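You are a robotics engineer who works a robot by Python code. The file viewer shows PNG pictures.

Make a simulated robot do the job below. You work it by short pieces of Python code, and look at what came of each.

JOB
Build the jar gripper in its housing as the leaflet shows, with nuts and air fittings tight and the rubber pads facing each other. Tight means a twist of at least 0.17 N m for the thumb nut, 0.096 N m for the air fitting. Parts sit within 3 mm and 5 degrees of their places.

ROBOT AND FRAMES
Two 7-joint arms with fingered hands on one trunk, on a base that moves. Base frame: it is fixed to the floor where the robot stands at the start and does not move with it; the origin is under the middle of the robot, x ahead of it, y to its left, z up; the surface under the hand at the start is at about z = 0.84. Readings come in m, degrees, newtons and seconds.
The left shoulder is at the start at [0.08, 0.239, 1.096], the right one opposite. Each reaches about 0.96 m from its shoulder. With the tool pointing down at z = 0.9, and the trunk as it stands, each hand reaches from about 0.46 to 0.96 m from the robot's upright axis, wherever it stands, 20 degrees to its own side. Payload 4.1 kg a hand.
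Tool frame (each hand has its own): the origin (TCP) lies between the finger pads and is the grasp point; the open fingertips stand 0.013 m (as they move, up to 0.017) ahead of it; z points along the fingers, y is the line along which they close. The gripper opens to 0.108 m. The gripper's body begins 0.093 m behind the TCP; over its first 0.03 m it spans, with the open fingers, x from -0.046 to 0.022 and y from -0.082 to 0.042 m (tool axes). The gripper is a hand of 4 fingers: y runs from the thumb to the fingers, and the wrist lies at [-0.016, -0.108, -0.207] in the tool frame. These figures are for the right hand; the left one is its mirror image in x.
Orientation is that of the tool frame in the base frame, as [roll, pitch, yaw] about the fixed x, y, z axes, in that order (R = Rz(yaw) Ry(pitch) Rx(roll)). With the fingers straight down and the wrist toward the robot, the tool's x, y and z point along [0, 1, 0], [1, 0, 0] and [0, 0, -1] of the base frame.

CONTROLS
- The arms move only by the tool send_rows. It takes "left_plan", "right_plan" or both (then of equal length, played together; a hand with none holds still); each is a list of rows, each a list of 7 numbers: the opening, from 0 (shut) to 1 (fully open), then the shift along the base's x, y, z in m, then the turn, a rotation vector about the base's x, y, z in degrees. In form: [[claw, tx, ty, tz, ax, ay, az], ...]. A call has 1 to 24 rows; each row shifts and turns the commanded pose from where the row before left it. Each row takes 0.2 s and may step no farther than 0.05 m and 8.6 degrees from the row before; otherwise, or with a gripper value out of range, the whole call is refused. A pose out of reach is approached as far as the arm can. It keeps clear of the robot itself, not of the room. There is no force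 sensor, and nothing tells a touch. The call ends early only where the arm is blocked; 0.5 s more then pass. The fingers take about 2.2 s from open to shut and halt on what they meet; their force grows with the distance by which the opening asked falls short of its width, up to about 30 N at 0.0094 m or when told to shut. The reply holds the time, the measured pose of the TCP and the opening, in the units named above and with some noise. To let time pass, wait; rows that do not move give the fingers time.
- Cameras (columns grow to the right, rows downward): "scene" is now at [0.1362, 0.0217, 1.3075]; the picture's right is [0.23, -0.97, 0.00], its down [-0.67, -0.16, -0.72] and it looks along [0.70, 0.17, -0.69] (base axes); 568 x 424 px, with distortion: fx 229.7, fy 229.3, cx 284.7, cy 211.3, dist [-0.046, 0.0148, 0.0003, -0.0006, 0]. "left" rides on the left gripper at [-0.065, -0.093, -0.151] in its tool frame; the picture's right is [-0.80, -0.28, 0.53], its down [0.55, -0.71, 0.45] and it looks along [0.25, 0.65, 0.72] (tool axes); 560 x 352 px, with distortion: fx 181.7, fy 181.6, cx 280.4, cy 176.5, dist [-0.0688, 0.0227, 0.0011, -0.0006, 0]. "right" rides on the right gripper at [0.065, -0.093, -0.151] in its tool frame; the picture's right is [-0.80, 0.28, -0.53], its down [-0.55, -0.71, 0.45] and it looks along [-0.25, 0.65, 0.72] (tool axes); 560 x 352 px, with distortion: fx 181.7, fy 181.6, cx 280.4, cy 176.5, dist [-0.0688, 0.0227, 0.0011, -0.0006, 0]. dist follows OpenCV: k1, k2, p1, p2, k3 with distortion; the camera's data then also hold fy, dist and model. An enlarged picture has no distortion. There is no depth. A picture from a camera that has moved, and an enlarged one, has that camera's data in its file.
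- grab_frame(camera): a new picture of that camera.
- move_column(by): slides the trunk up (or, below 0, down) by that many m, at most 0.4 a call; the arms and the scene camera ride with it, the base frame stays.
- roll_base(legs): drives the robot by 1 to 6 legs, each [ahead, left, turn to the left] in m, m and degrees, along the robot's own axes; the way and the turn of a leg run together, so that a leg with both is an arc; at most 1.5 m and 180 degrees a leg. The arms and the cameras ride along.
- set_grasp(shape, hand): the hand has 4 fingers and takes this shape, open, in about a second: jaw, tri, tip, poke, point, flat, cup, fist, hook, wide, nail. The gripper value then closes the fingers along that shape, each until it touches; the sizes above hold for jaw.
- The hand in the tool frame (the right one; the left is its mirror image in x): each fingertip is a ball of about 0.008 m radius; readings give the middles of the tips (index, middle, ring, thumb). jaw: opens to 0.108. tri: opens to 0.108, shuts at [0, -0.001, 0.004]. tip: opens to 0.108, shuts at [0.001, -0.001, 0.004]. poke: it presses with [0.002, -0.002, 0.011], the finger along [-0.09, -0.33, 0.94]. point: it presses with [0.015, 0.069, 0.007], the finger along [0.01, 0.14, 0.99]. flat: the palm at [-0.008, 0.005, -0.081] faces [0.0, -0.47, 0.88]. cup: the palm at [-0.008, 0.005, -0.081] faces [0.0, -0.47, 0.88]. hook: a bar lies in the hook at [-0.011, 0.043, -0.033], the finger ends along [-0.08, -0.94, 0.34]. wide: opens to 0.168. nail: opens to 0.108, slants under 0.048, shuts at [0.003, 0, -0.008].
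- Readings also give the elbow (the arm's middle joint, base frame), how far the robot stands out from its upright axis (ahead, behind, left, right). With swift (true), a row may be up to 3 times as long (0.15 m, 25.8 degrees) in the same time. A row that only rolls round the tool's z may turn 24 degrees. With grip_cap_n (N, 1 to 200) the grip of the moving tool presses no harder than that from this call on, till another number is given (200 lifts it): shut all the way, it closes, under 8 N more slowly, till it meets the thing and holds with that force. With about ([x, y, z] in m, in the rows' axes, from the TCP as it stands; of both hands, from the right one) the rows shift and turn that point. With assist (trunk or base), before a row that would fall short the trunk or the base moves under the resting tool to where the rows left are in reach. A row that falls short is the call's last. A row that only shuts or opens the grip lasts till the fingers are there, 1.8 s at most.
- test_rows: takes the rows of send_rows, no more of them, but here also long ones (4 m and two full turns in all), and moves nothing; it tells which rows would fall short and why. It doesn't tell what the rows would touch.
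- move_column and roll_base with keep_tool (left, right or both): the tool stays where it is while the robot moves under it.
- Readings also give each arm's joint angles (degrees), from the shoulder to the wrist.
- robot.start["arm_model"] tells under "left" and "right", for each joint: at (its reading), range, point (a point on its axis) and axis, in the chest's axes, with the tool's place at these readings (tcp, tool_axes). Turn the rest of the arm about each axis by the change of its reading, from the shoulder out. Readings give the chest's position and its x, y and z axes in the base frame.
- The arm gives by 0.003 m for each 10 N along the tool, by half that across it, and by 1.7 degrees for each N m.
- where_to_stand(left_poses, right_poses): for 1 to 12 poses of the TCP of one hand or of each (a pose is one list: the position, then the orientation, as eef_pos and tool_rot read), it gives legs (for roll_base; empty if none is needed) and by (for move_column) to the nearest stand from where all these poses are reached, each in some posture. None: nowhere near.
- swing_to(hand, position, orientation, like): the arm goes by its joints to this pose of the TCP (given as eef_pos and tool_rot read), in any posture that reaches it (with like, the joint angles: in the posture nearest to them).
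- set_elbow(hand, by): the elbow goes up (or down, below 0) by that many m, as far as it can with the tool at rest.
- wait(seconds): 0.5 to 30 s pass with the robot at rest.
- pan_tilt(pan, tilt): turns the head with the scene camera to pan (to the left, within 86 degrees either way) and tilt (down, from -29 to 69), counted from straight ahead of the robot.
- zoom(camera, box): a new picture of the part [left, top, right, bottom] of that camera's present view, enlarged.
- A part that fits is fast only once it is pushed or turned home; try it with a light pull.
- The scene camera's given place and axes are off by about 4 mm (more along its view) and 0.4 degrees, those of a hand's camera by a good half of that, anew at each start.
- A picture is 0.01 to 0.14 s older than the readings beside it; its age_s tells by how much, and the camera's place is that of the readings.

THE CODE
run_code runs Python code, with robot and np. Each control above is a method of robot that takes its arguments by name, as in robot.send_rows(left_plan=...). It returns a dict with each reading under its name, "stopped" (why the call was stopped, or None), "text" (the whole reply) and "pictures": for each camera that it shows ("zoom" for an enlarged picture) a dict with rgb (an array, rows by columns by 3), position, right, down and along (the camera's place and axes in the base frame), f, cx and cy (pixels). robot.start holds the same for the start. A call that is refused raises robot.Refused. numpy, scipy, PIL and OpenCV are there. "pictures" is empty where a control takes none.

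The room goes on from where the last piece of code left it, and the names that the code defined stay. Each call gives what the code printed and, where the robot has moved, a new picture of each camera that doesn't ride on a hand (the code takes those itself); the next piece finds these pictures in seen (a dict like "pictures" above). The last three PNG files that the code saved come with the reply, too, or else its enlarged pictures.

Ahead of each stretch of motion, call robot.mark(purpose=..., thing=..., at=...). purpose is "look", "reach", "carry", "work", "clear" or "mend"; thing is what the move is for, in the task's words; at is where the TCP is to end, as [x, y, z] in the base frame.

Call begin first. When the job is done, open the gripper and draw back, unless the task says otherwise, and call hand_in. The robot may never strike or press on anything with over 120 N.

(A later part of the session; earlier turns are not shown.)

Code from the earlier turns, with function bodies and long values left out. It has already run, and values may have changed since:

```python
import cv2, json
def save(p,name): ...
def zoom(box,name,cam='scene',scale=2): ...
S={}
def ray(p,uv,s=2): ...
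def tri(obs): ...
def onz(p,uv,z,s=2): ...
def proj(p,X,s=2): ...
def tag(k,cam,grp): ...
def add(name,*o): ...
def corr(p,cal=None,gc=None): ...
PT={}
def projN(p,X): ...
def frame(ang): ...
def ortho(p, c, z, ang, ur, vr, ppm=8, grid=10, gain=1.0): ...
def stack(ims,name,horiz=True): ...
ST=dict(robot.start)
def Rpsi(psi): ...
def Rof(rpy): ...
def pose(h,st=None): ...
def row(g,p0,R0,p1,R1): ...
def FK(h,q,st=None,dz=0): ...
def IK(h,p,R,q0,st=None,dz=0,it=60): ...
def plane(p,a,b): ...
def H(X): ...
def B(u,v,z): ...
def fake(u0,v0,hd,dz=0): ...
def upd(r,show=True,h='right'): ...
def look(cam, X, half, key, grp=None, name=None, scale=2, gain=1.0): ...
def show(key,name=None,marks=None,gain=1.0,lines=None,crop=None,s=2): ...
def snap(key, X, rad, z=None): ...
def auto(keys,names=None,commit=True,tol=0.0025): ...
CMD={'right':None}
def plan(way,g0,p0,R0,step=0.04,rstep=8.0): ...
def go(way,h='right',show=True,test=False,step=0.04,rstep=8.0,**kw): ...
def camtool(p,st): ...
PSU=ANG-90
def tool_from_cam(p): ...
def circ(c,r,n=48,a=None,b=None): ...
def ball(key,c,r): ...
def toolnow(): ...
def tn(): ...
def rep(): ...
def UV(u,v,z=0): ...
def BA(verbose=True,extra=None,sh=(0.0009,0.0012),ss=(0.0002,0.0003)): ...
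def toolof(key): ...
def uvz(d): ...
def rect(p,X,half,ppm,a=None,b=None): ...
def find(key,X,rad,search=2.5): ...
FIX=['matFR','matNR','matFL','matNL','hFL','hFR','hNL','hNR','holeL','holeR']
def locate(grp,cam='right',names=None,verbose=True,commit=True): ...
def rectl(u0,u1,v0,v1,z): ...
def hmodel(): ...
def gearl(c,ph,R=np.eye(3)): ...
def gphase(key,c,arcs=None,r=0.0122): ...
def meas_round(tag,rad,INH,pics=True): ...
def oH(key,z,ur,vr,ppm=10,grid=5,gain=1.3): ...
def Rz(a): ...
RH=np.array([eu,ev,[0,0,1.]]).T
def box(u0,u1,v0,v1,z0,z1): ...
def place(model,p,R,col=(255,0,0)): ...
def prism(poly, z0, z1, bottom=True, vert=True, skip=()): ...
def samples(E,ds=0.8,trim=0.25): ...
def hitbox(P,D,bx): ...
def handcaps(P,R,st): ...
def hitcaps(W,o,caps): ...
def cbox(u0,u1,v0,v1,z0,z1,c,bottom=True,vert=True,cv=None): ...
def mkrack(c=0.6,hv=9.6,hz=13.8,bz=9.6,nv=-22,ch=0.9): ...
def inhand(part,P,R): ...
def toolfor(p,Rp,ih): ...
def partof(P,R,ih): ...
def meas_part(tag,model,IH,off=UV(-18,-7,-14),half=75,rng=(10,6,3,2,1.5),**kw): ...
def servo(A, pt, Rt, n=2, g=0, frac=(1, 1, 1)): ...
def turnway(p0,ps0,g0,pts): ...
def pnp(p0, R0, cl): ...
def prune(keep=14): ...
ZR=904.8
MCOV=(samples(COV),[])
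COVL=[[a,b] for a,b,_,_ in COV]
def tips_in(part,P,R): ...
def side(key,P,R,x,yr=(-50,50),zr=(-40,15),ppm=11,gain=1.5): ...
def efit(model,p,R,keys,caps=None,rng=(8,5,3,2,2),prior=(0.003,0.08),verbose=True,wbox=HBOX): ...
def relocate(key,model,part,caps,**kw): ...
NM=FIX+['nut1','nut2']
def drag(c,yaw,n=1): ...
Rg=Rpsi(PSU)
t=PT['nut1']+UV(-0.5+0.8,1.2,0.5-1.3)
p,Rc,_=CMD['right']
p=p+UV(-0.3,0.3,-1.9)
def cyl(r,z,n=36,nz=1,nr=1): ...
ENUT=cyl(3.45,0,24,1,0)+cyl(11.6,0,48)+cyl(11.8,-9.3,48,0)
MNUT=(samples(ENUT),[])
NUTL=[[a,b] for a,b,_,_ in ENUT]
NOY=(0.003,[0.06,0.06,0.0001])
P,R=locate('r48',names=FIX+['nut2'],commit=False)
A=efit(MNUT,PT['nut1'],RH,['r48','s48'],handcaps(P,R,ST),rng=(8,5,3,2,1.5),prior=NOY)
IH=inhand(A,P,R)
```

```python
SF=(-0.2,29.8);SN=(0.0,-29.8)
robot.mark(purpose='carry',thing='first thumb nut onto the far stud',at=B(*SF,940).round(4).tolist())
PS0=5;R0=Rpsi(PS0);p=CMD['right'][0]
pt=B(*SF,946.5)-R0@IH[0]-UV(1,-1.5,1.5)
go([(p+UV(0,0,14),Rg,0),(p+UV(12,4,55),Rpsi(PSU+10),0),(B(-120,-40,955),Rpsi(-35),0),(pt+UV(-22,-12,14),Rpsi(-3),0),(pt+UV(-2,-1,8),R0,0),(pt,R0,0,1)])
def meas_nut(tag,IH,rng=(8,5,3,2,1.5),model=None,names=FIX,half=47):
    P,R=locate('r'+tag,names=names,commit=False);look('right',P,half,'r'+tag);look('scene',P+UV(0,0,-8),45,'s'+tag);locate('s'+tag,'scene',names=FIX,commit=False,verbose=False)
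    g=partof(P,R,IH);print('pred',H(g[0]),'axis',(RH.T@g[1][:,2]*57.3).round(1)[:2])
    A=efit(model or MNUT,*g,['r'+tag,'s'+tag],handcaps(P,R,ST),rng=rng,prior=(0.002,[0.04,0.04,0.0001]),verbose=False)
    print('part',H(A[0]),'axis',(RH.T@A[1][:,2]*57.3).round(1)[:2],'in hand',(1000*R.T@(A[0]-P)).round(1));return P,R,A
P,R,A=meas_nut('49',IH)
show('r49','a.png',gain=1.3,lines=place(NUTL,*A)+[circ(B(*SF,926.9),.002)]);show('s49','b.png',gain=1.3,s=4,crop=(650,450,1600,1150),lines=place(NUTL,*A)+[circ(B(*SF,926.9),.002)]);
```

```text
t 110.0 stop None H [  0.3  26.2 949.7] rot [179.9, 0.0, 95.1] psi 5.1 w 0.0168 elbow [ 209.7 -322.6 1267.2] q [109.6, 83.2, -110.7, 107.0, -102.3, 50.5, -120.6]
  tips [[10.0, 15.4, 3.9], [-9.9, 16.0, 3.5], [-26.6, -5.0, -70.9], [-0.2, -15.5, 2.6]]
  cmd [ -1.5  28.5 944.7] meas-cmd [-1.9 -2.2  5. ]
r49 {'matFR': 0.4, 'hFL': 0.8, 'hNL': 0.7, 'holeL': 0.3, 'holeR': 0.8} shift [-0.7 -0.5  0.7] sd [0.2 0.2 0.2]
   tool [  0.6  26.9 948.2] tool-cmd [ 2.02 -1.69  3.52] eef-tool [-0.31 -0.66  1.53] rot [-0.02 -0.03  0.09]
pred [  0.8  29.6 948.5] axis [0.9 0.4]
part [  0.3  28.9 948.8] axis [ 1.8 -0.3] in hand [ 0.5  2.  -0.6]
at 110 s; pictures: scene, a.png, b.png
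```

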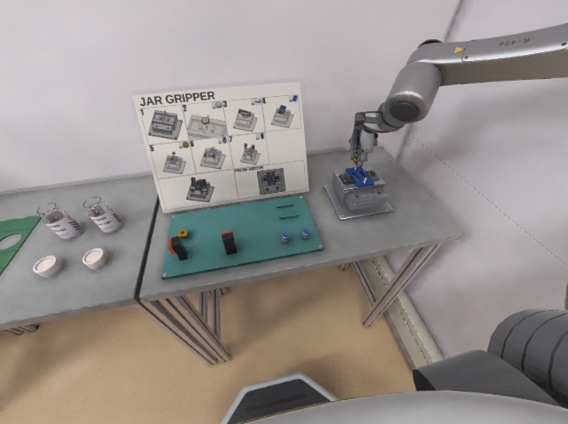

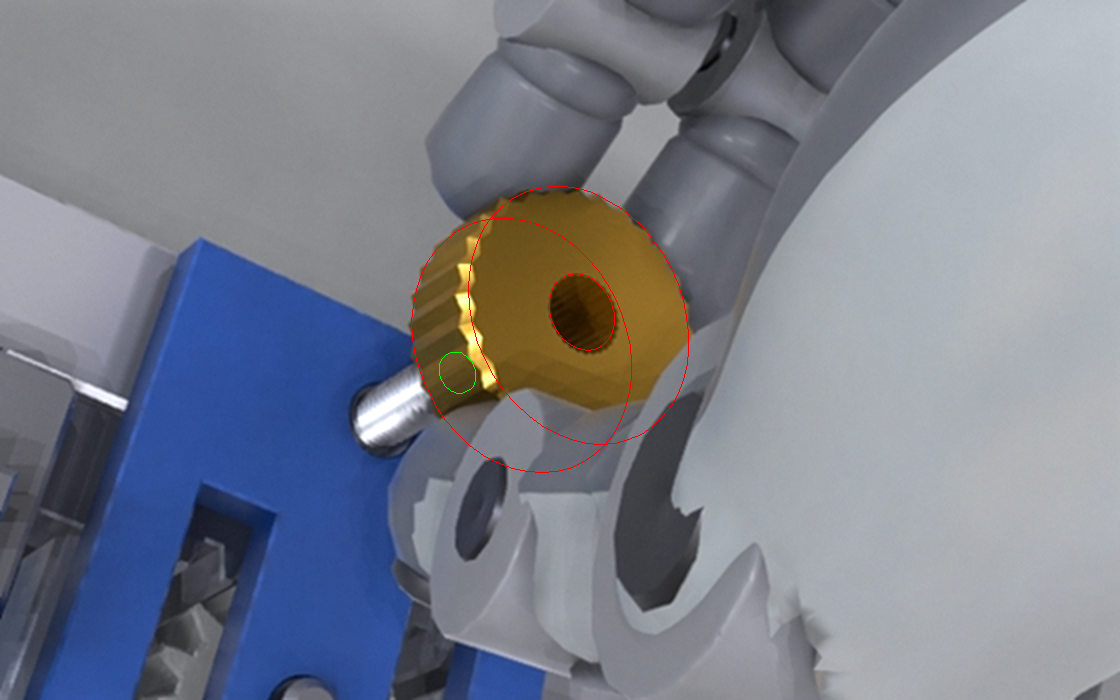

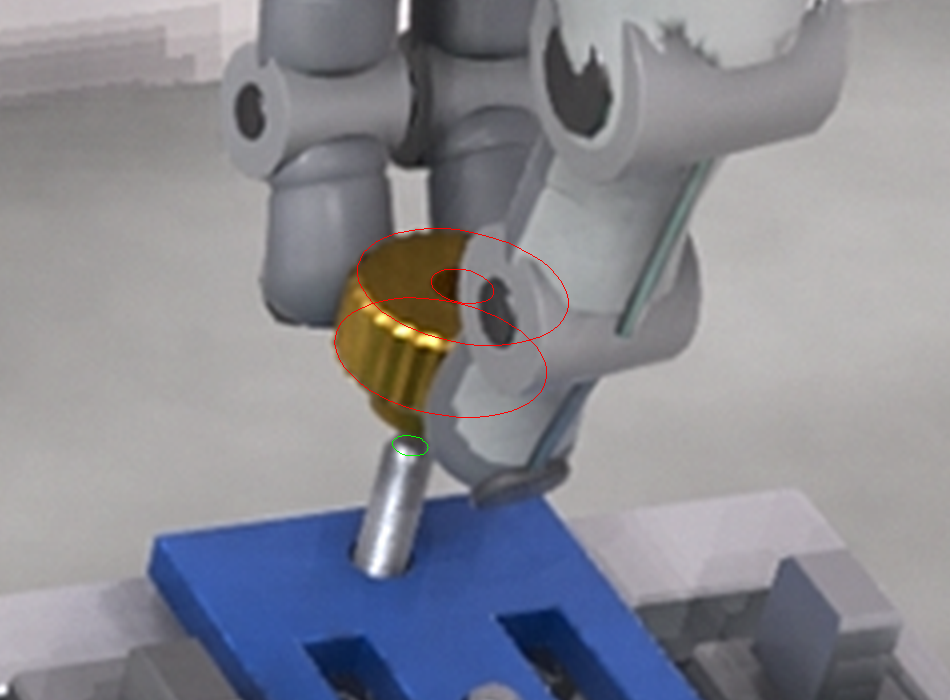

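```python
IH=(inhand(A,P,R)[0],IH[1]);p,Rc,_=CMD['right']
go([(p+UV(-0.2,0.9,-3),Rc,0),(p+UV(-0.2,0.9,-9),Rc,0,3)])
P,R,A=meas_nut('50',IH)
show('r50','a.png',gain=1.3,lines=place(NUTL,*A));show('s50','b.png',gain=1.3,s=4,crop=(650,450,1600,1150));
```

```text
t 111.3 stop None H [  0.6  28.3 937.3] rot [179.9, 0.0, 95.0] psi 5.0 w 0.0169 elbow [ 209.3 -319.1 1263.1] q [108.4, 82.6, -110.8, 107.0, -103.6, 49.7, -119.3]
  tips [[9.8, 15.9, 4.3], [-9.9, 16.0, 3.5], [-26.6, -5.0, -70.9], [-0.2, -15.5, 2.6]]
  cmd [ -1.7  29.4 935.7] meas-cmd [-0.7 -2.5  1.6]
r50 {'matFR': 0.3, 'hFL': 1.1, 'hNL': 0.5, 'holeL': 0.5, 'holeR': 0.7} shift [-0.7  0.   0.7] sd [0.2 0.2 0.2]
   tool [  0.6  28.  937.3] tool-cmd [ 2.25 -1.47  1.68] eef-tool [ 0.01  0.3  -0.04] rot [ 0.05 -0.05 -0.  ]
pred [  0.4  30.  937.9] axis [1.  0.4]
part [  0.2  30.1 938.1] axis [1.7 0.7] in hand [ 0.7  2.  -0.8]
at 111 s; pictures: scene, a.png, b.png
```

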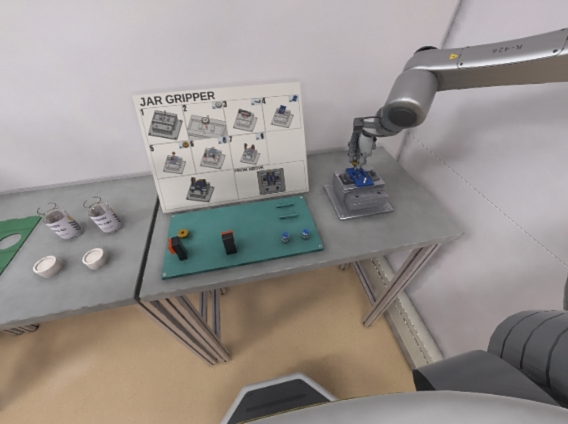

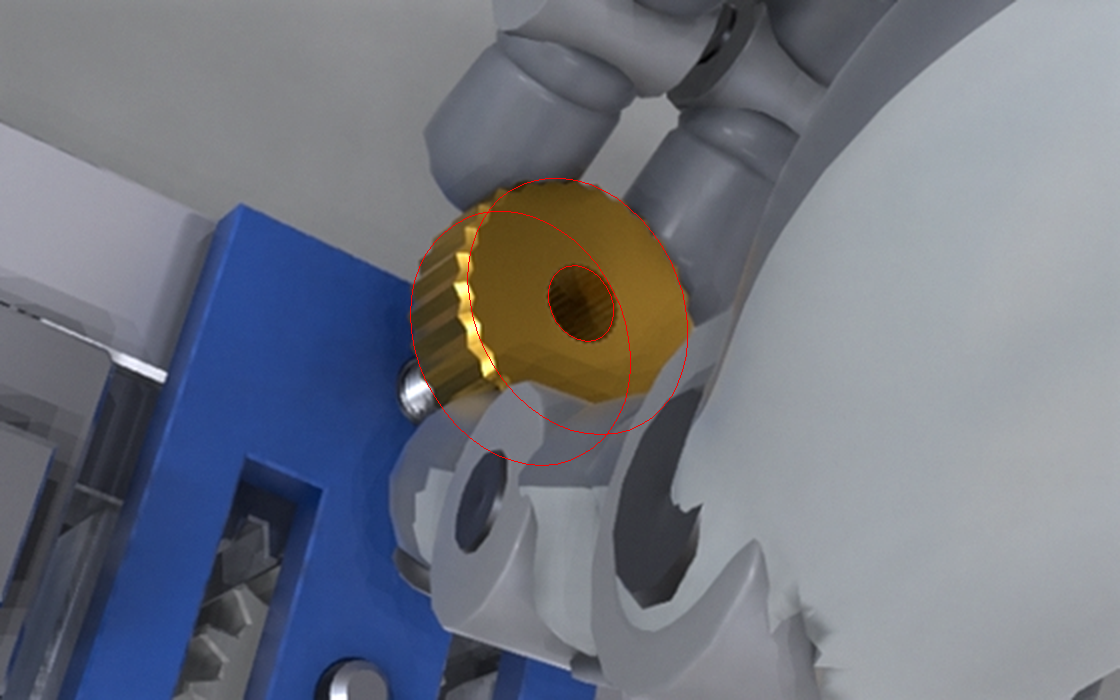

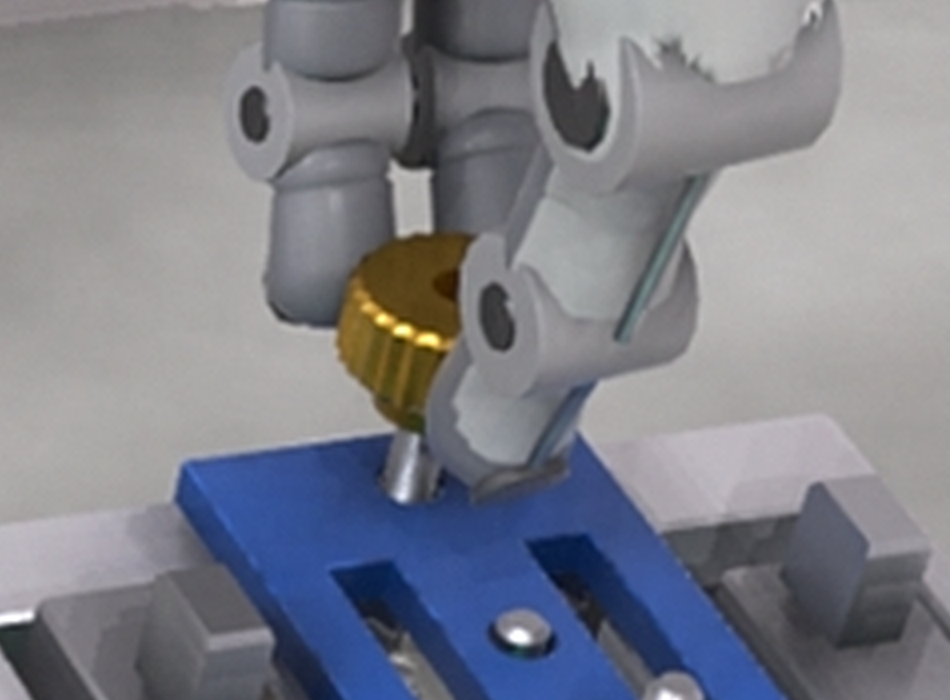

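```python
zs=[H(P)[2]]
for i in range(4):
    p,Rc,_=CMD['right']
    go([(p+UV(0,0,-3),Rc,0)],show=False)
    P,R=locate('r51',names=FIX,commit=False,verbose=False);zs.append(H(P)[2]);print(H(P),uvz(P-CMD['right'][0]))
    if zs[-2]-zs[-1]<2.2:break
P,R,A=meas_nut('51',IH)
show('r51','a.png',gain=1.3,lines=place(NUTL,*A));show('s51','b.png',gain=1.3,s=4,crop=(650,450,1600,1150));
```

```text
[  0.4  27.4 933.6] [ 2.1  -2.09  0.98]
[  0.2  28.1 930.6] [ 1.88 -1.32  0.99]
[  0.6  28.5 929.7] [ 2.24 -0.95  3.06]
r51 {'matFR': 0.1, 'hFL': 0.2, 'hNL': 0.4, 'holeL': 0.4, 'holeR': 0.8} shift [-0.3  0.2 -0.4] sd [0.2 0.2 0.1]
   tool [  0.6  28.5 929.7] tool-cmd [ 2.24 -0.95  3.06] eef-tool [-0.08 -0.2   0.39] rot [ 0.17 -0.15 -0.08]
pred [  0.3  30.5 930.3] axis [1.1 0.3]
part [  0.1  29.9 931.5] axis [1.6 0.1] in hand [ 0.7  1.4 -1.8]
at 114 s; pictures: scene, a.png, b.png
```

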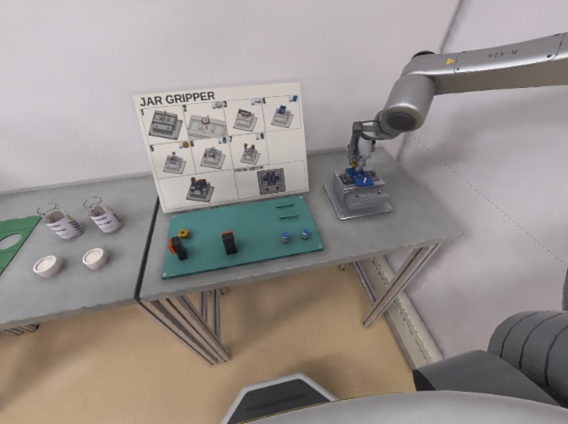

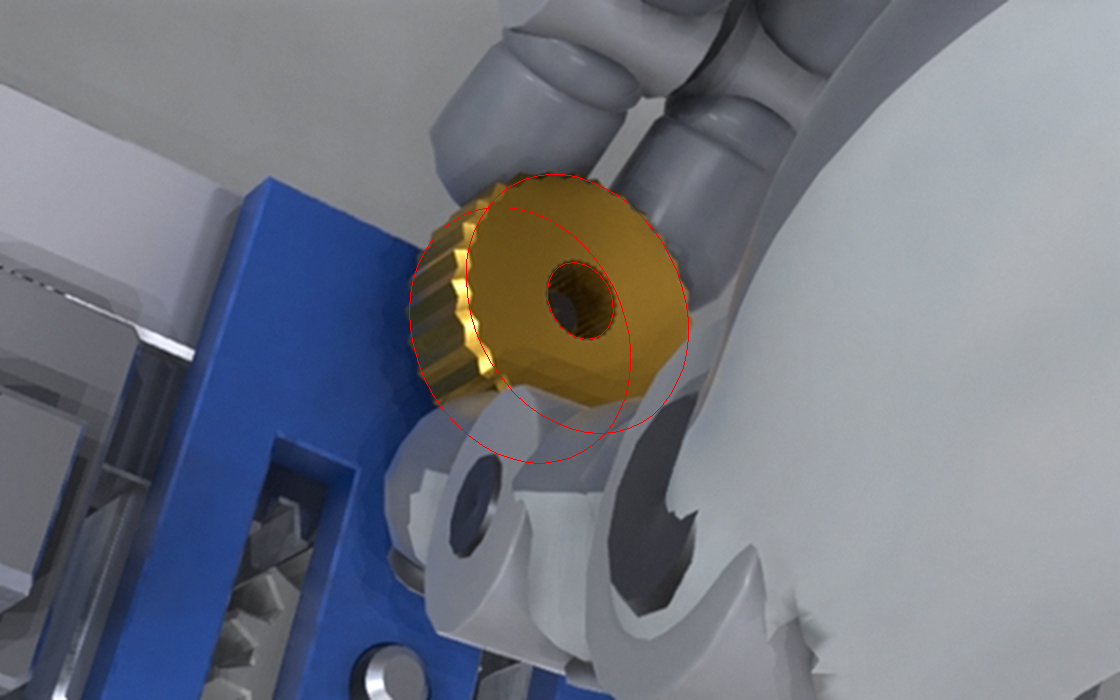

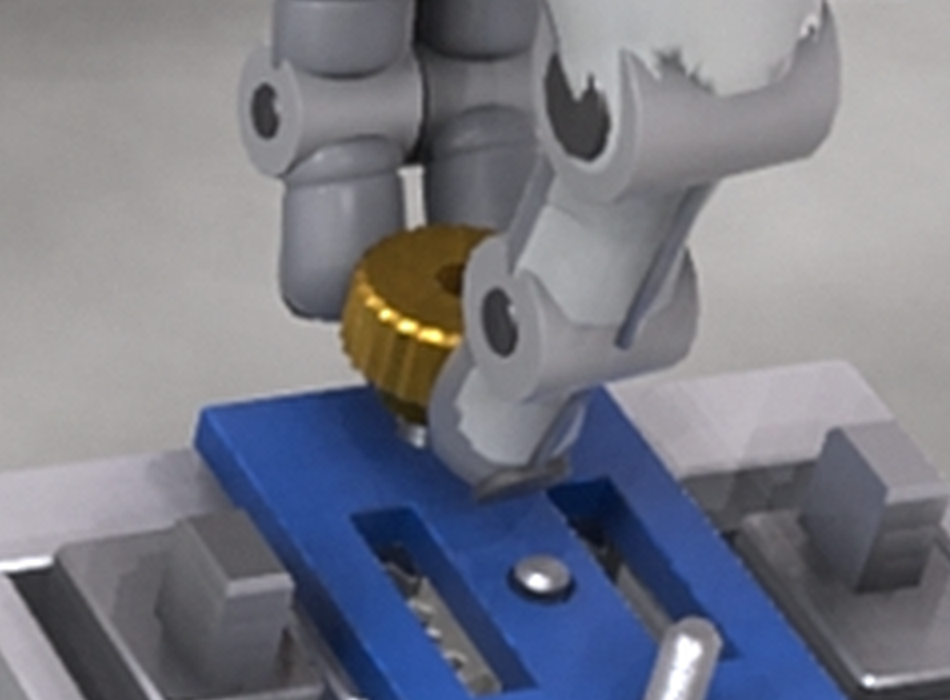

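```python
PSI=5.0
def arc(c,e,psi0,psi1,g,dz=0,rs=8.4):
    n=int(np.ceil(abs(psi1-psi0)/rs));w=[]
    for i in range(1,n+1):
        R=Rpsi(psi0+(psi1-psi0)*i/n);w.append((c-R@e+[0,0,dz*i/n],R,g))
    return w
e=np.array([0.0005,0.0018,0]);c=CMD['right'][0]+CMD['right'][1]@e
print(H(c))
robot.mark(purpose='work',thing='thumb nut',at=list(map(float,c)))
r=go(arc(c,e,5,-120,0,-0.0003),rstep=8.5,grip_cap_n=15);PSI=-120
print(ST["right joints allow a turn about the tool's z of"])
P,R=locate('r52',names=FIX,commit=False)
look('right',P,60,'r52');look('scene',B(0,0,915),50,'s52')
stack([show('r52',s=1,gain=1.3),show('s52',s=1,gain=1.3)],'a.png')
```

```text
[ -1.9  31.3 926.7]
t 117.0 stop None H [ -1.1  29.7 929.8] rot [179.8, 0.2, -30.1] psi -120.1 w 0.0181 elbow [  80.8 -177.2 1235.9] q [102.7, 53.9, -111.4, 70.3, -73.3, 107.1, -21.1]
  tips [[10.2, 16.0, 3.8], [-9.3, 15.8, 4.3], [-26.6, -5.0, -70.9], [0.3, -15.3, 4.0]]
  cmd [ -3.6  32.1 926.4] meas-cmd [-1.9 -2.9  3.4]
[200.0, -150.0]
r52 {'matNR': 0.2, 'hFL': 0.9, 'hFR': 0.2, 'hNL': 1.1} shift [0.3 0.2 0.3] sd [0.3 0.3 0.2]
   tool [ -2.2  30.7 929.9] tool-cmd [ 1.36 -1.44  3.52] eef-tool [ 1.1  -1.03 -0.07] rot [-0.15  0.26  0.02]
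at 117 s; pictures: scene, a.png
```

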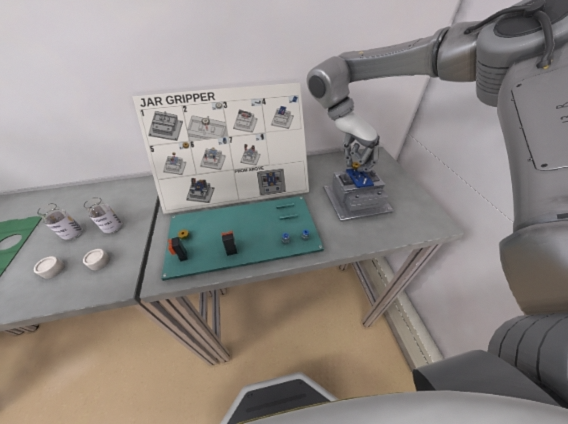

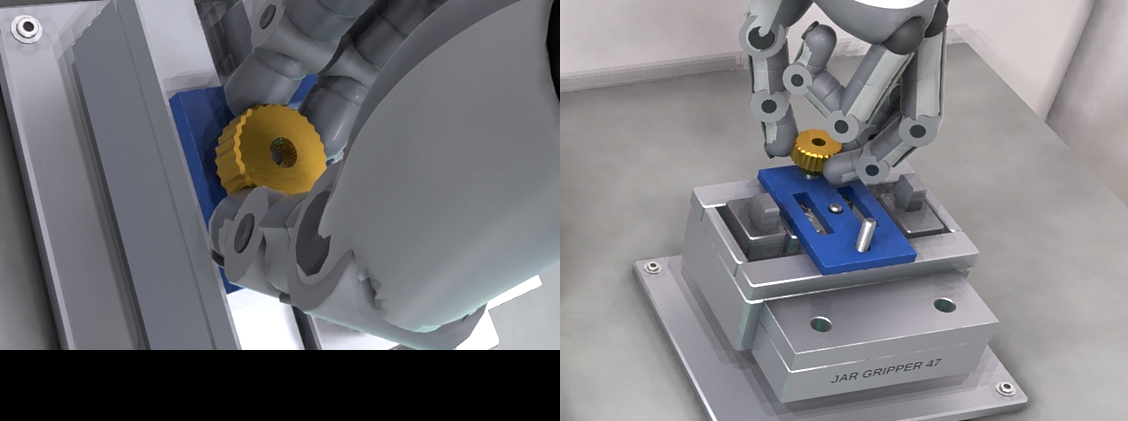

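```python
c=CMD['right'][0]+CMD['right'][1]@e
r=go(arc(c,e,-120,-250,0,-0.0003),rstep=8.5,grip_cap_n=15);PSI=-250
print(ST["right joints allow a turn about the tool's z of"])
P,R,A=meas_nut('53',IH)
stack([show('r53',s=1,gain=1.3,lines=place(NUTL,*A)),show('s53',s=1,gain=1.3,lines=place(NUTL,*A))],'a.png')
```

```text
t 120.7 stop None H [  2.4  30.4 928.5] rot [-180.0, -0.3, -160.3] psi 109.7 w 0.0177 elbow [ 187.2 -257.4 1211.1] q [94.3, 73.1, -112.7, 74.7, -25.2, 70.9, 78.8]
  tips [[10.2, 16.0, 3.8], [-9.3, 14.6, 3.1], [-26.6, -5.0, -70.9], [0.3, -15.3, 4.0]]
  cmd [ -0.2  32.  926.1] meas-cmd [-1.  -2.9  2.4]
[70.0, -280.0]
r53 {'matFR': 0.4, 'matNR': 0.2, 'matFL': 1.1, 'hFR': 0.3, 'hNR': 1.2, 'holeL': 0.4, 'holeR': 1.2} shift [ 0.8 -0.2 -0.4] sd [0.2 0.2 0.1]
   tool [  1.5  31.7 929.1] tool-cmd [ 1.75 -0.38  3.09] eef-tool [ 0.86 -1.21 -0.65] rot [-0.27  0.27  0.01]
pred [ -0.3  30.9 929.7] axis [-0.9  1.1]
part [  0.3  30.1 930.8] axis [-1.2  1.1] in hand [ 1.4  1.5 -1.7]
at 121 s; pictures: scene, a.png
```

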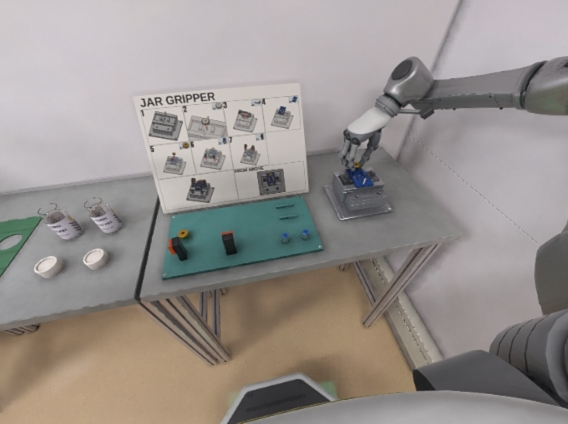

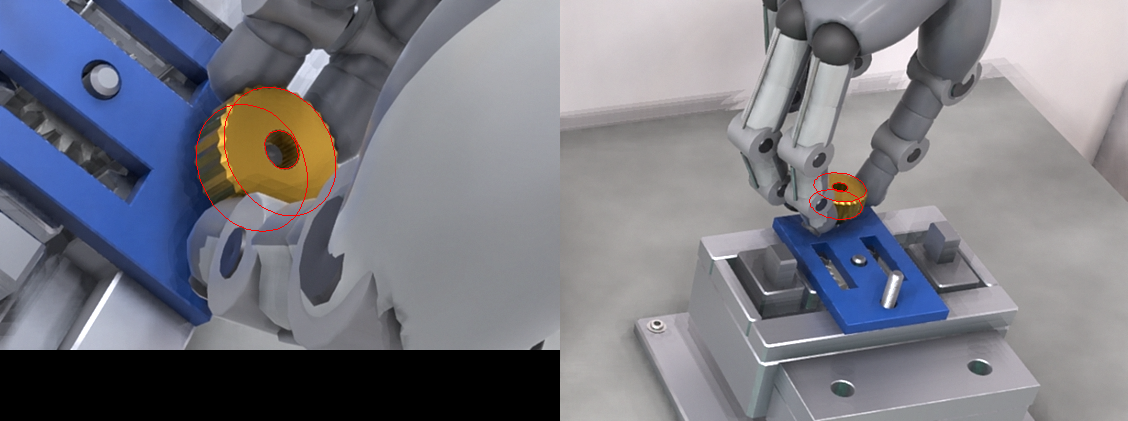

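```python
def ramp(total,vmax,acc=6.0):
    # list of turn steps with soft start and stop
    s=np.sign(total);T=abs(total)
    for n in range(1,60):
        v=np.minimum(vmax,np.minimum(acc*(np.arange(n)+1),acc*(n-np.arange(n))))
        if v.sum()>=T:break
    return list(s*v*T/v.sum())
def send(rows,**kw):
    for i in range(0,len(rows),24):
        r=robot.send_rows(right_plan=[[float(x) for x in w] for w in rows[i:i+24]],**kw);upd(r,False)
        if r.get('stopped'):
            print('STOPPED',r['text']);p,R=pose('right');CMD['right']=(p,R,rows[-1][0]);raise RuntimeError('stopped')
    return r
def back(p,psi,go_=0.3,close=True,cap=15,vmax=18):
    # let go, swing back to psi with the TCP at p, grip again
    global PSI
    p0,R0,g0=CMD['right'];rows=[[go_,0,0,0,0,0,0]] if g0<go_ else []
    st=ramp(psi-PSI,vmax);d=p-p0
    for i,a in enumerate(st):rows.append([go_,*(d if i==0 else (0,0,0)),0,0,a])
    if close:rows+=[[go_,0,0,0,0,0,0],[0,0,0,0,0,0,0]]
    r=send(rows,grip_cap_n=cap);PSI=psi;CMD['right']=(p,Rpsi(psi),0 if close else go_);upd(r)
def turn(psi,cap=15,vmax=13):
    global PSI
    r=send([[0,0,0,0,0,0,a] for a in ramp(psi-PSI,vmax,5)],grip_cap_n=cap);PSI=psi;CMD['right']=(CMD['right'][0],Rpsi(psi),0);upd(r)
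print(np.round(ramp(260,18),1),np.round(ramp(-275,13,5),1))
pc=B(-1.6,30.9,928.0)
robot.mark(purpose='work',thing='thumb nut',at=list(map(float,pc)))
back(pc,10)
P,R,A=meas_nut('54',IH)
stack([show('r54',s=1,gain=1.3,lines=place(NUTL,*A)),show('s54',s=1,gain=1.3,lines=place(NUTL,*A))],'a.png')
```

```text
[ 5.8 11.6 17.3 17.3 17.3 17.3 17.3 17.3 17.3 17.3 17.3 17.3 17.3 17.3 17.3 11.6  5.8] [ -5.   -9.9 -12.9 -12.9 -12.9 -12.9 -12.9 -12.9 -12.9 -12.9 -12.9 -12.9 -12.9 -12.9 -12.9 -12.9 -12.9 -12.9 -12.9 -12.9 -12.9  -9.9  -5. ]
t 127.9 stop None H [ -0.1  30.2 930.6] rot [-180.0, 0.3, 99.9] psi 9.9 w 0.0175 elbow [ 205.5 -316.5 1264.9] q [108.2, 82.6, -112.6, 105.8, -101.5, 45.5, -125.6]
  tips [[10.3, 13.9, 4.0], [-8.9, 15.2, 4.4], [-26.5, -7.2, -68.0], [-1.3, -18.5, 2.9]]
r54 {'matFR': 0.5, 'hFL': 0.4, 'hNL': 0.6, 'holeL': 0.3, 'holeR': 0.8} shift [ 0.5  0.  -0.1] sd [0.2 0.2 0.1]
   tool [  0.6  30.4 929.9] tool-cmd [ 2.24 -0.47  1.9 ] eef-tool [-0.74 -0.26  0.7 ] rot [-0.23  0.12 -0.24]
pred [  0.2  32.4 930.5] axis [0.7 0.7]
part [  0.   30.3 930.7] axis [1.4 0.3] in hand [ 0.6 -0.1 -0.8]
at 128 s; pictures: scene, a.png
```

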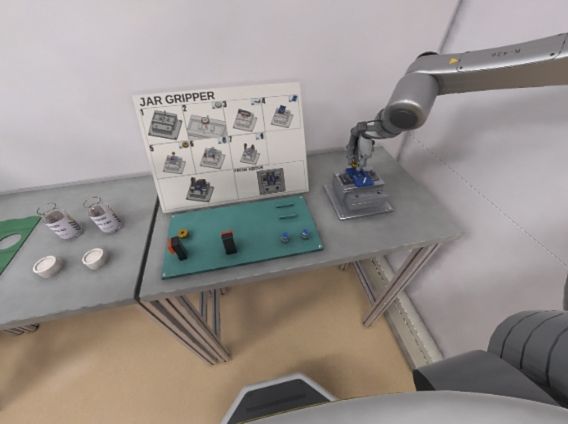

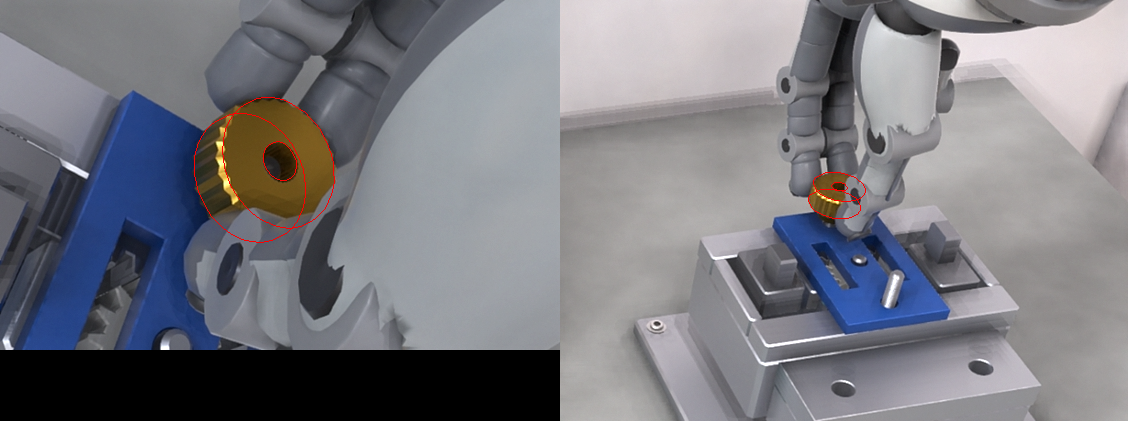

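```python
IHN=(np.array([0.0006,0.0003,-0.001]),IH[1])
turn(-265)
look('scene',B(0,0,915),50,'s55a')
back(B(-1.9,30.7,927.3),10)
P,R,A=meas_nut('55',IHN)
stack([show('s55a',s=1,gain=1.3),show('r55',s=1,gain=1.3,lines=place(NUTL,*A)),show('s55',s=1,gain=1.3,lines=place(NUTL,*A))],'a.png')
```

```text
t 133.0 stop None H [ -0.4  29.9 930.4] rot [179.8, -0.2, -175.5] psi 94.5 w 0.0169 elbow [ 208.7 -281.7 1213.4] q [95.2, 77.8, -112.9, 82.0, -26.3, 59.2, 92.1]
  tips [[9.6, 14.3, 3.5], [-9.8, 13.8, 4.2], [-27.0, -4.2, -71.2], [-1.2, -17.3, 2.7]]
t 139.8 stop None H [ -2.2  30.3 929.1] rot [179.8, 0.3, 100.0] psi 10.0 w 0.0191 elbow [ 208.9 -315.1 1266.1] q [106.6, 82.8, -110.6, 106.3, -102.7, 46.1, -125.0]
  tips [[9.6, 13.7, 3.7], [-9.1, 15.6, 4.3], [-26.7, -7.3, -63.7], [-1.5, -18.2, 1.6]]
r55 {'matFR': 0.2, 'hFL': 0.4, 'hNL': 0.6, 'holeL': 0.4, 'holeR': 0.7} shift [-0.3  0.1  0.1] sd [0.2 0.2 0.1]
   tool [ -0.5  30.  929.3] tool-cmd [ 1.38 -0.71  1.99] eef-tool [-1.7   0.33 -0.19] rot [-0.25 -0.15 -0.16]
pred [ -1.1  30.3 930.3] axis [0.6 0.4]
part [ -0.2  29.9 930.2] axis [1.7 0.2] in hand [-0.4 -0.1 -0.9]
at 140 s; pictures: scene, a.png
```

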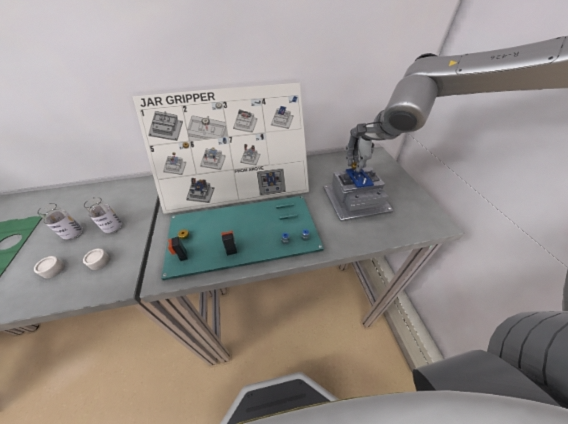

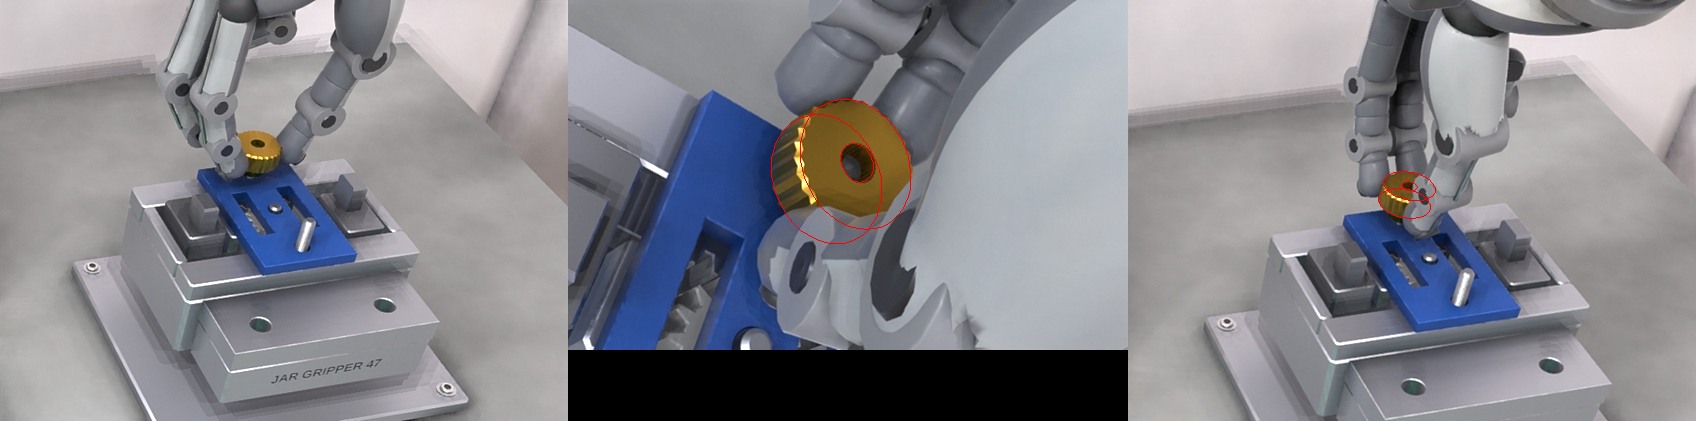

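```python
def nutpic(tag,half=30):
    P,R=pose('right');look('right',P+UV(0,0,-3),half,tag);return show(tag,s=1,gain=1.5)
a=nutpic('n56a')
turn(-265)
b=nutpic('n56b')
P,R,A=meas_nut('56',IHN)
stack([a,b,show('s56',s=1,gain=1.3,lines=place(NUTL,*A))],'a.png')
```

```text
t 145.0 stop None H [ -1.2  29.3 929.5] rot [180.0, -0.3, -175.5] psi 94.5 w 0.0173 elbow [ 207.3 -283.1 1214.5] q [94.5, 77.9, -111.6, 82.1, -27.2, 59.5, 92.9]
  tips [[8.5, 12.7, 3.6], [-10.3, 13.3, 2.6], [-27.9, -5.0, -71.3], [-0.9, -18.9, 2.8]]
r56 {'matFR': 0.5, 'matNR': 0.2, 'matFL': 0.8, 'hFR': 0.7, 'hNR': 1.4, 'holeL': 0.9, 'holeR': 1.3} shift [ 0.7  0.4 -0.5] sd [0.2 0.2 0.1]
   tool [ -0.4  29.9 928.9] tool-cmd [ 1.5  -0.83  1.6 ] eef-tool [-0.82 -0.59  0.6 ] rot [-0.05  0.36 -0.44]
pred [ -0.8  29.3 929.9] axis [-0.4  1.3]
part [  0.   29.8 929.6] axis [-0.3  1.3] in hand [-0.  -0.4 -0.7]
at 145 s; pictures: scene, a.png
```

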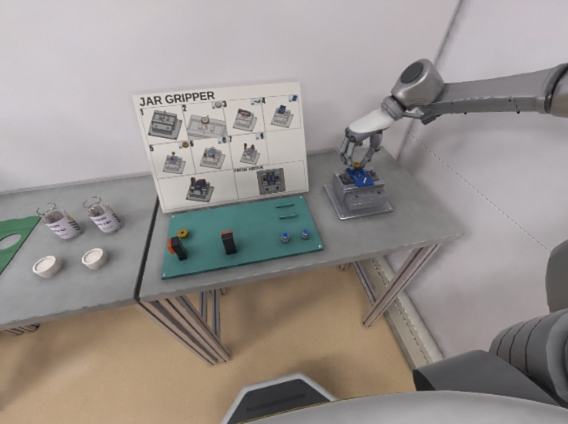

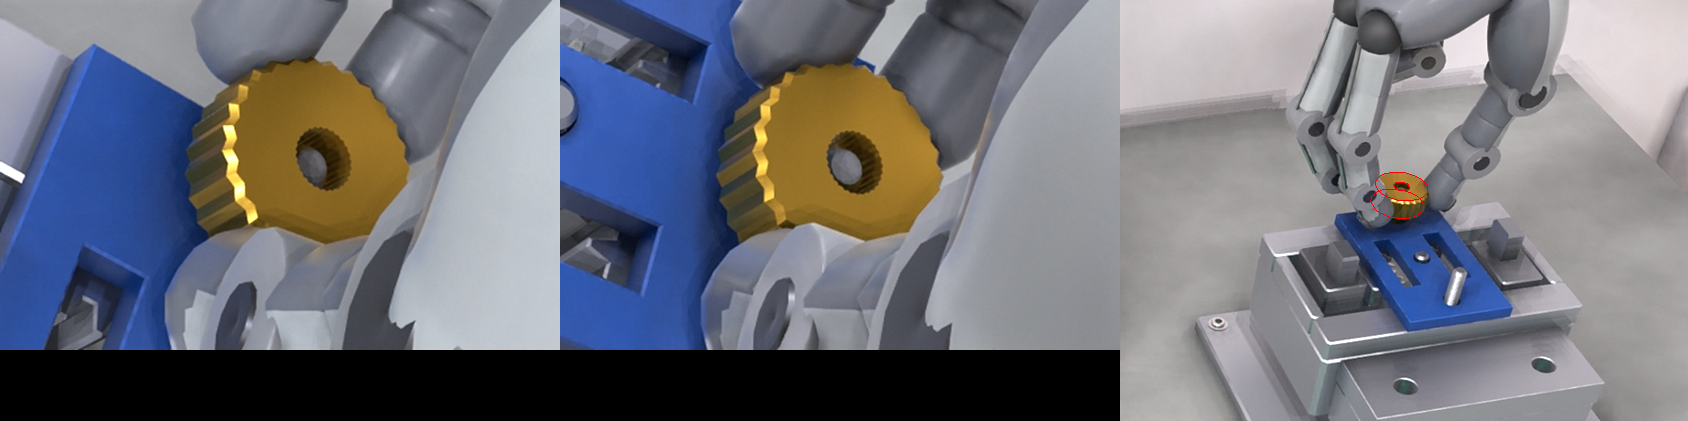

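```python
back(B(-1.8,30.6,926.7),10)
turn(-265)
P,R,A=meas_nut('57',IHN)
back(B(-1.8,30.6,926.0),10)
a=nutpic('n58a')
turn(-265)
b=nutpic('n58b')
P,R,A=meas_nut('58',IHN)
stack([a,b,show('s58',s=1,gain=1.3,lines=place(NUTL,*A))],'a.png')
```

```text
t 151.3 stop None H [ -0.1  29.3 929.2] rot [-179.8, 0.2, 99.8] psi 9.8 w 0.0212 elbow [ 213.5 -317.  1258.4] q [105.9, 82.8, -110.1, 106.1, -102.3, 46.2, -125.5]
  tips [[8.8, 14.9, 4.1], [-10.1, 16.3, 3.5], [-27.0, -6.9, -60.9], [-0.8, -19.4, 1.7]]
t 156.4 stop None H [  0.1  28.9 929.2] rot [-180.0, -0.5, -175.3] psi 94.7 w 0.0181 elbow [ 205.6 -286.3 1211.4] q [93.7, 77.9, -110.7, 81.9, -27.7, 59.8, 93.1]
  tips [[8.9, 13.1, 3.8], [-10.6, 13.3, 3.5], [-27.9, -3.7, -70.1], [-1.1, -19.6, 2.6]]
r57 {'matFR': 0.1, 'matNR': 0.3, 'hFR': 0.6, 'hNR': 1.1, 'holeL': 0.8, 'holeR': 0.8} shift [-1.5  0.7 -0.1] sd [0.2 0.2 0.1]
   tool [ -0.3  30.2 928.3] tool-cmd [ 1.46 -0.42  1.61] eef-tool [ 0.47 -1.29  0.89] rot [-0.11  0.49 -0.3 ]
pred [ -0.7  29.6 929.3] axis [-0.4  1.5]
part [  0.   29.9 928.7] axis [-0.3  1.1] in hand [ 0.2 -0.4 -0.4]
t 163.0 stop None H [ -0.4  27.8 927.8] rot [179.9, 0.2, 99.9] psi 9.9 w 0.0172 elbow [ 208.4 -316.1 1263.3] q [108.0, 82.7, -112.7, 106.3, -102.2, 45.2, -125.0]
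  tips [[10.6, 14.7, 4.2], [-9.7, 16.3, 4.5], [-26.5, -6.9, -65.2], [0.1, -17.3, 3.0]]
t 168.1 stop None H [  0.8  29.1 928.3] rot [-179.8, -0.4, -175.3] psi 94.7 w 0.0159 elbow [ 205.1 -281.5 1220. ] q [95.4, 77.6, -113.5, 82.1, -26.2, 59.1, 92.0]
  tips [[8.9, 13.5, 3.6], [-9.6, 14.6, 4.3], [-27.5, -4.4, -71.1], [0.1, -17.8, 3.0]]
r58 {'matFR': 0.1, 'matNR': 0.4, 'matFL': 0.2, 'hFR': 0.7, 'hNR': 1.4, 'holeL': 0.7, 'holeR': 1.2} shift [ 0.  -0.2 -0.5] sd [0.2 0.1 0.1]
   tool [  0.4  30.2 927.9] tool-cmd [ 2.21 -0.39  1.91] eef-tool [ 0.37 -1.16  0.39] rot [-0.25  0.45 -0.34]
pred [  0.   29.7 928.9] axis [-0.6  1.5]
part [  0.  30. 928.] axis [-0.3  0.8] in hand [ 0.3  0.4 -0.1]
at 168 s; pictures: scene, a.png
```

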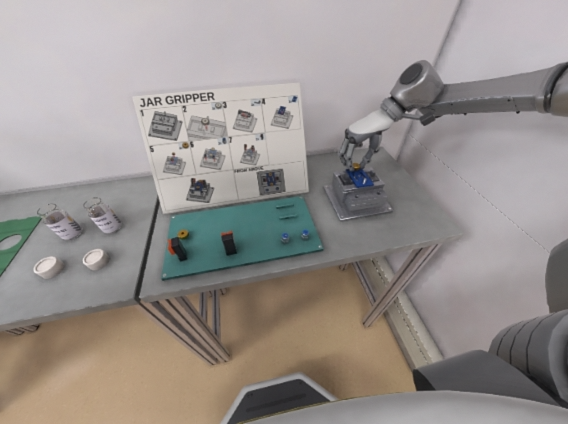

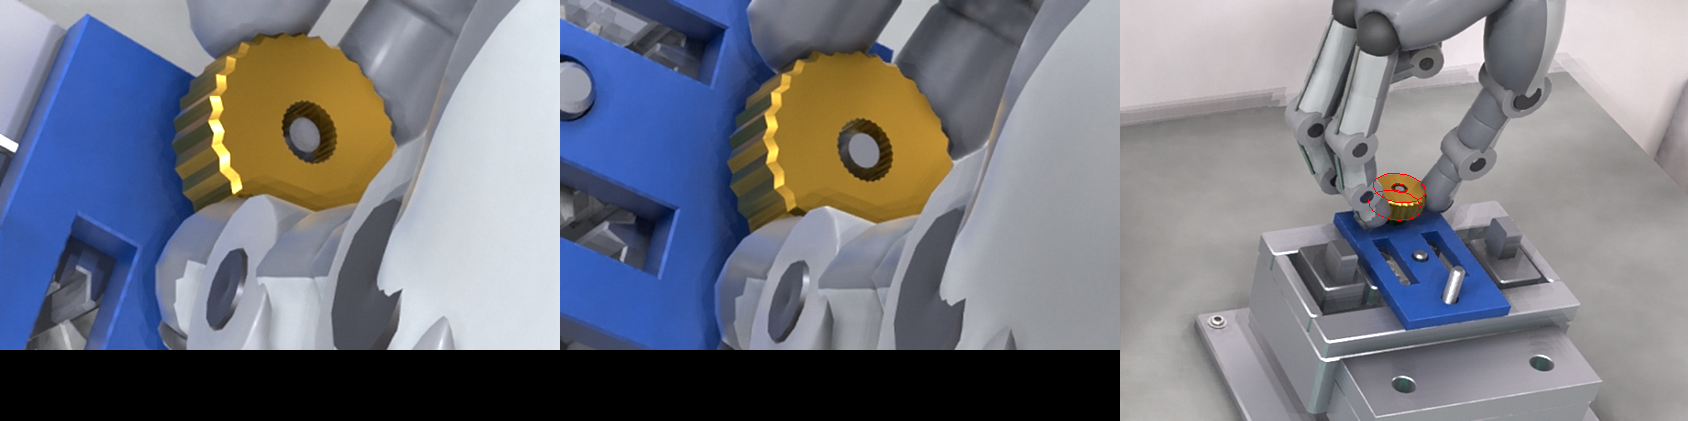

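```python
def knurl(key,c,Ns=None,r=11.6,dz=-2.0,span=55,plot=False):
    q=corr(S[key]);d=q['position']-c;a0=np.degrees(np.arctan2(d[1],d[0]))
    an=np.arange(a0-span,a0+span,0.25);im=S[key]['rgb'].astype(np.float32);prof=[]
    for z in np.arange(dz,dz-4.1,-1.0):
        X=c+np.stack([r*np.cos(np.radians(an)),r*np.sin(np.radians(an)),np.full_like(an,z)],1)/1000
        m=projN(q,X).astype(np.float32);prof.append(cv2.remap(im,m[None,:,0],m[None,:,1],cv2.INTER_CUBIC)[0])
    pr=np.mean(prof,0);ok=(pr[:,0]>1.6*pr[:,2]+3)
    y=np.log(pr[:,0]+3);y=y-cv2.GaussianBlur(y[None],(0,0),30)[0];y=y*ok
    out={}
    for N in (Ns or range(20,36)):
        z=(y*np.exp(-1j*N*np.radians(an))).sum()/max(1,ok.sum());out[N]=(round(abs(z),3),round((-np.degrees(np.angle(z))/N)%(360/N),1))
    return out,ok.mean()
for k,z in (('r56',929.6),('r57',928.7),('r58',928.0),('r55',930.2),('r54',930.7)):
    print(k,knurl(k,B(0,29.9,z)))
im=stack([oH('r58',928.0,(-16,16),(14,46),ppm=20,grid=50),oH('r57',928.7,(-16,16),(14,46),ppm=20,grid=50)],'a.png')
```

```text
r56 ({20: (np.float64(0.024), np.float64(12.9)), 21: (np.float64(0.022), np.float64(3.2)), 22: (np.float64(0.033), np.float64(11.6)), 23: (np.float64(0.045), np.float64(4.4)), 24: (np.float64(0.054), np.float64(13.1)), 25: (np.float64(0.057), np.float64(6.8)), 26: (np.float64(0.054), np.float64(1.0)), 27: (np.float64(0.046), np.float64(8.9)), 28: (np.float64(0.037), np.float64(3.3)), 29: (np.float64(0.027), np.float64(10.5)), 30: (np.float64(0.019), np.float64(5.1)), 31: (np.float64(0.014), np.float64(0.0)), 32: (np.float64(0.011), np.float64(6.8)), 33: (np.float64(0.009), np.float64(2.7)), 34: (np.float64(0.009), np.float64(9.8)), 35: (np.float64(0.012), np.float64(6.0))}, np.float64(0.3090909090909091))
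r57 ({20: (np.float64(0.068), np.float64(4.0)), 21: (np.float64(0.059), np.float64(13.4)), 22: (np.float64(0.056), np.float64(5.2)), 23: (np.float64(0.06), np.float64(13.4)), 24: (np.float64(0.066), np.float64(6.2)), 25: (np.float64(0.067), np.float64(14.3)), 26: (np.float64(0.057), np.float64(8.0)), 27: (np.float64(0.039), np.float64(2.2)), 28: (np.float64(0.015), np.float64(9.7)), 29: (np.float64(0.011), np.float64(11.0)), 30: (np.float64(0.032), np.float64(5.6)), 31: (np.float64(0.047), np.float64(0.8)), 32: (np.float64(0.052), np.float64(7.5)), 33: (np.float64(0.047), np.float64(2.8)), 34: (np.float64(0.036), np.float64(9.0)), 35: (np.float64(0.022), np.float64(4.5))}, np.float64(0.32045454545454544))
r58 ({20: (np.float64(0.05), np.float64(12.0)), 21: (np.float64(0.043), np.float64(3.9)), 22: (np.float64(0.04), np.float64(12.7)), 23: (np.float64(0.039), np.float64(5.1)), 24: (np.float64(0.038), np.float64(13.2)), 25: (np.float64(0.038), np.float64(6.3)), 26: (np.float64(0.037), np.float64(0.0)), 27: (np.float64(0.035), np.float64(7.6)), 28: (np.float64(0.033), np.float64(1.9)), 29: (np.float64(0.03), np.float64(9.1)), 30: (np.float64(0.025), np.float64(4.1)), 31: (np.float64(0.021), np.float64(11.4)), 32: (np.float64(0.018), np.float64(7.4)), 33: (np.float64(0.019), np.float64(3.7)), 34: (np.float64(0.022), np.float64(10.6)), 35: (np.float64(0.024), np.float64(6.6))}, np.float64(0.29545454545454547))
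r55 ({20: (np.float64(0.038), np.float64(12.7)), 21: (np.float64(0.069), np.float64(1.5)), 22: (np.float64(0.095), np.float64(7.6)), 23: (np.float64(0.109), np.float64(13.1)), 24: (np.float64(0.109), np.float64(3.1)), 25: (np.float64(0.093), np.float64(8.4)), 26: (np.float64(0.063), np.float64(13.2)), 27: (np.float64(0.026), np.float64(4.4)), 28: (np.float64(0.012), np.float64(2.4)), 29: (np.float64(0.046), np.float64(7.0)), 30: (np.float64(0.069), np.float64(11.2)), 31: (np.float64(0.079), np.float64(3.6)), 32: (np.float64(0.075), np.float64(7.7)), 33: (np.float64(0.061), np.float64(0.7)), 34: (np.float64(0.041), np.float64(4.7)), 35: (np.float64(0.021), np.float64(8.7))}, np.float64(0.5545454545454546))
r54 ({20: (np.float64(0.031), np.float64(14.0)), 21: (np.float64(0.058), np.float64(2.1)), 22: (np.float64(0.08), np.float64(7.9)), 23: (np.float64(0.091), np.float64(13.4)), 24: (np.float64(0.087), np.float64(3.4)), 25: (np.float64(0.068), np.float64(8.6)), 26: (np.float64(0.037), np.float64(13.6)), 27: (np.float64(0.004), np.float64(7.4)), 28: (np.float64(0.034), np.float64(2.4)), 29: (np.float64(0.06), np.float64(7.1)), 30: (np.float64(0.073), np.float64(11.3)), 31: (np.float64(0.071), np.float64(3.7)), 32: (np.float64(0.058), np.float64(7.7)), 33: (np.float64(0.038), np.float64(0.4)), 34: (np.float64(0.02), np.float64(3.5)), 35: (np.float64(0.017), np.float64(5.6))}, np.float64(0.48863636363636365))
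at 168 s; pictures: a.png
```

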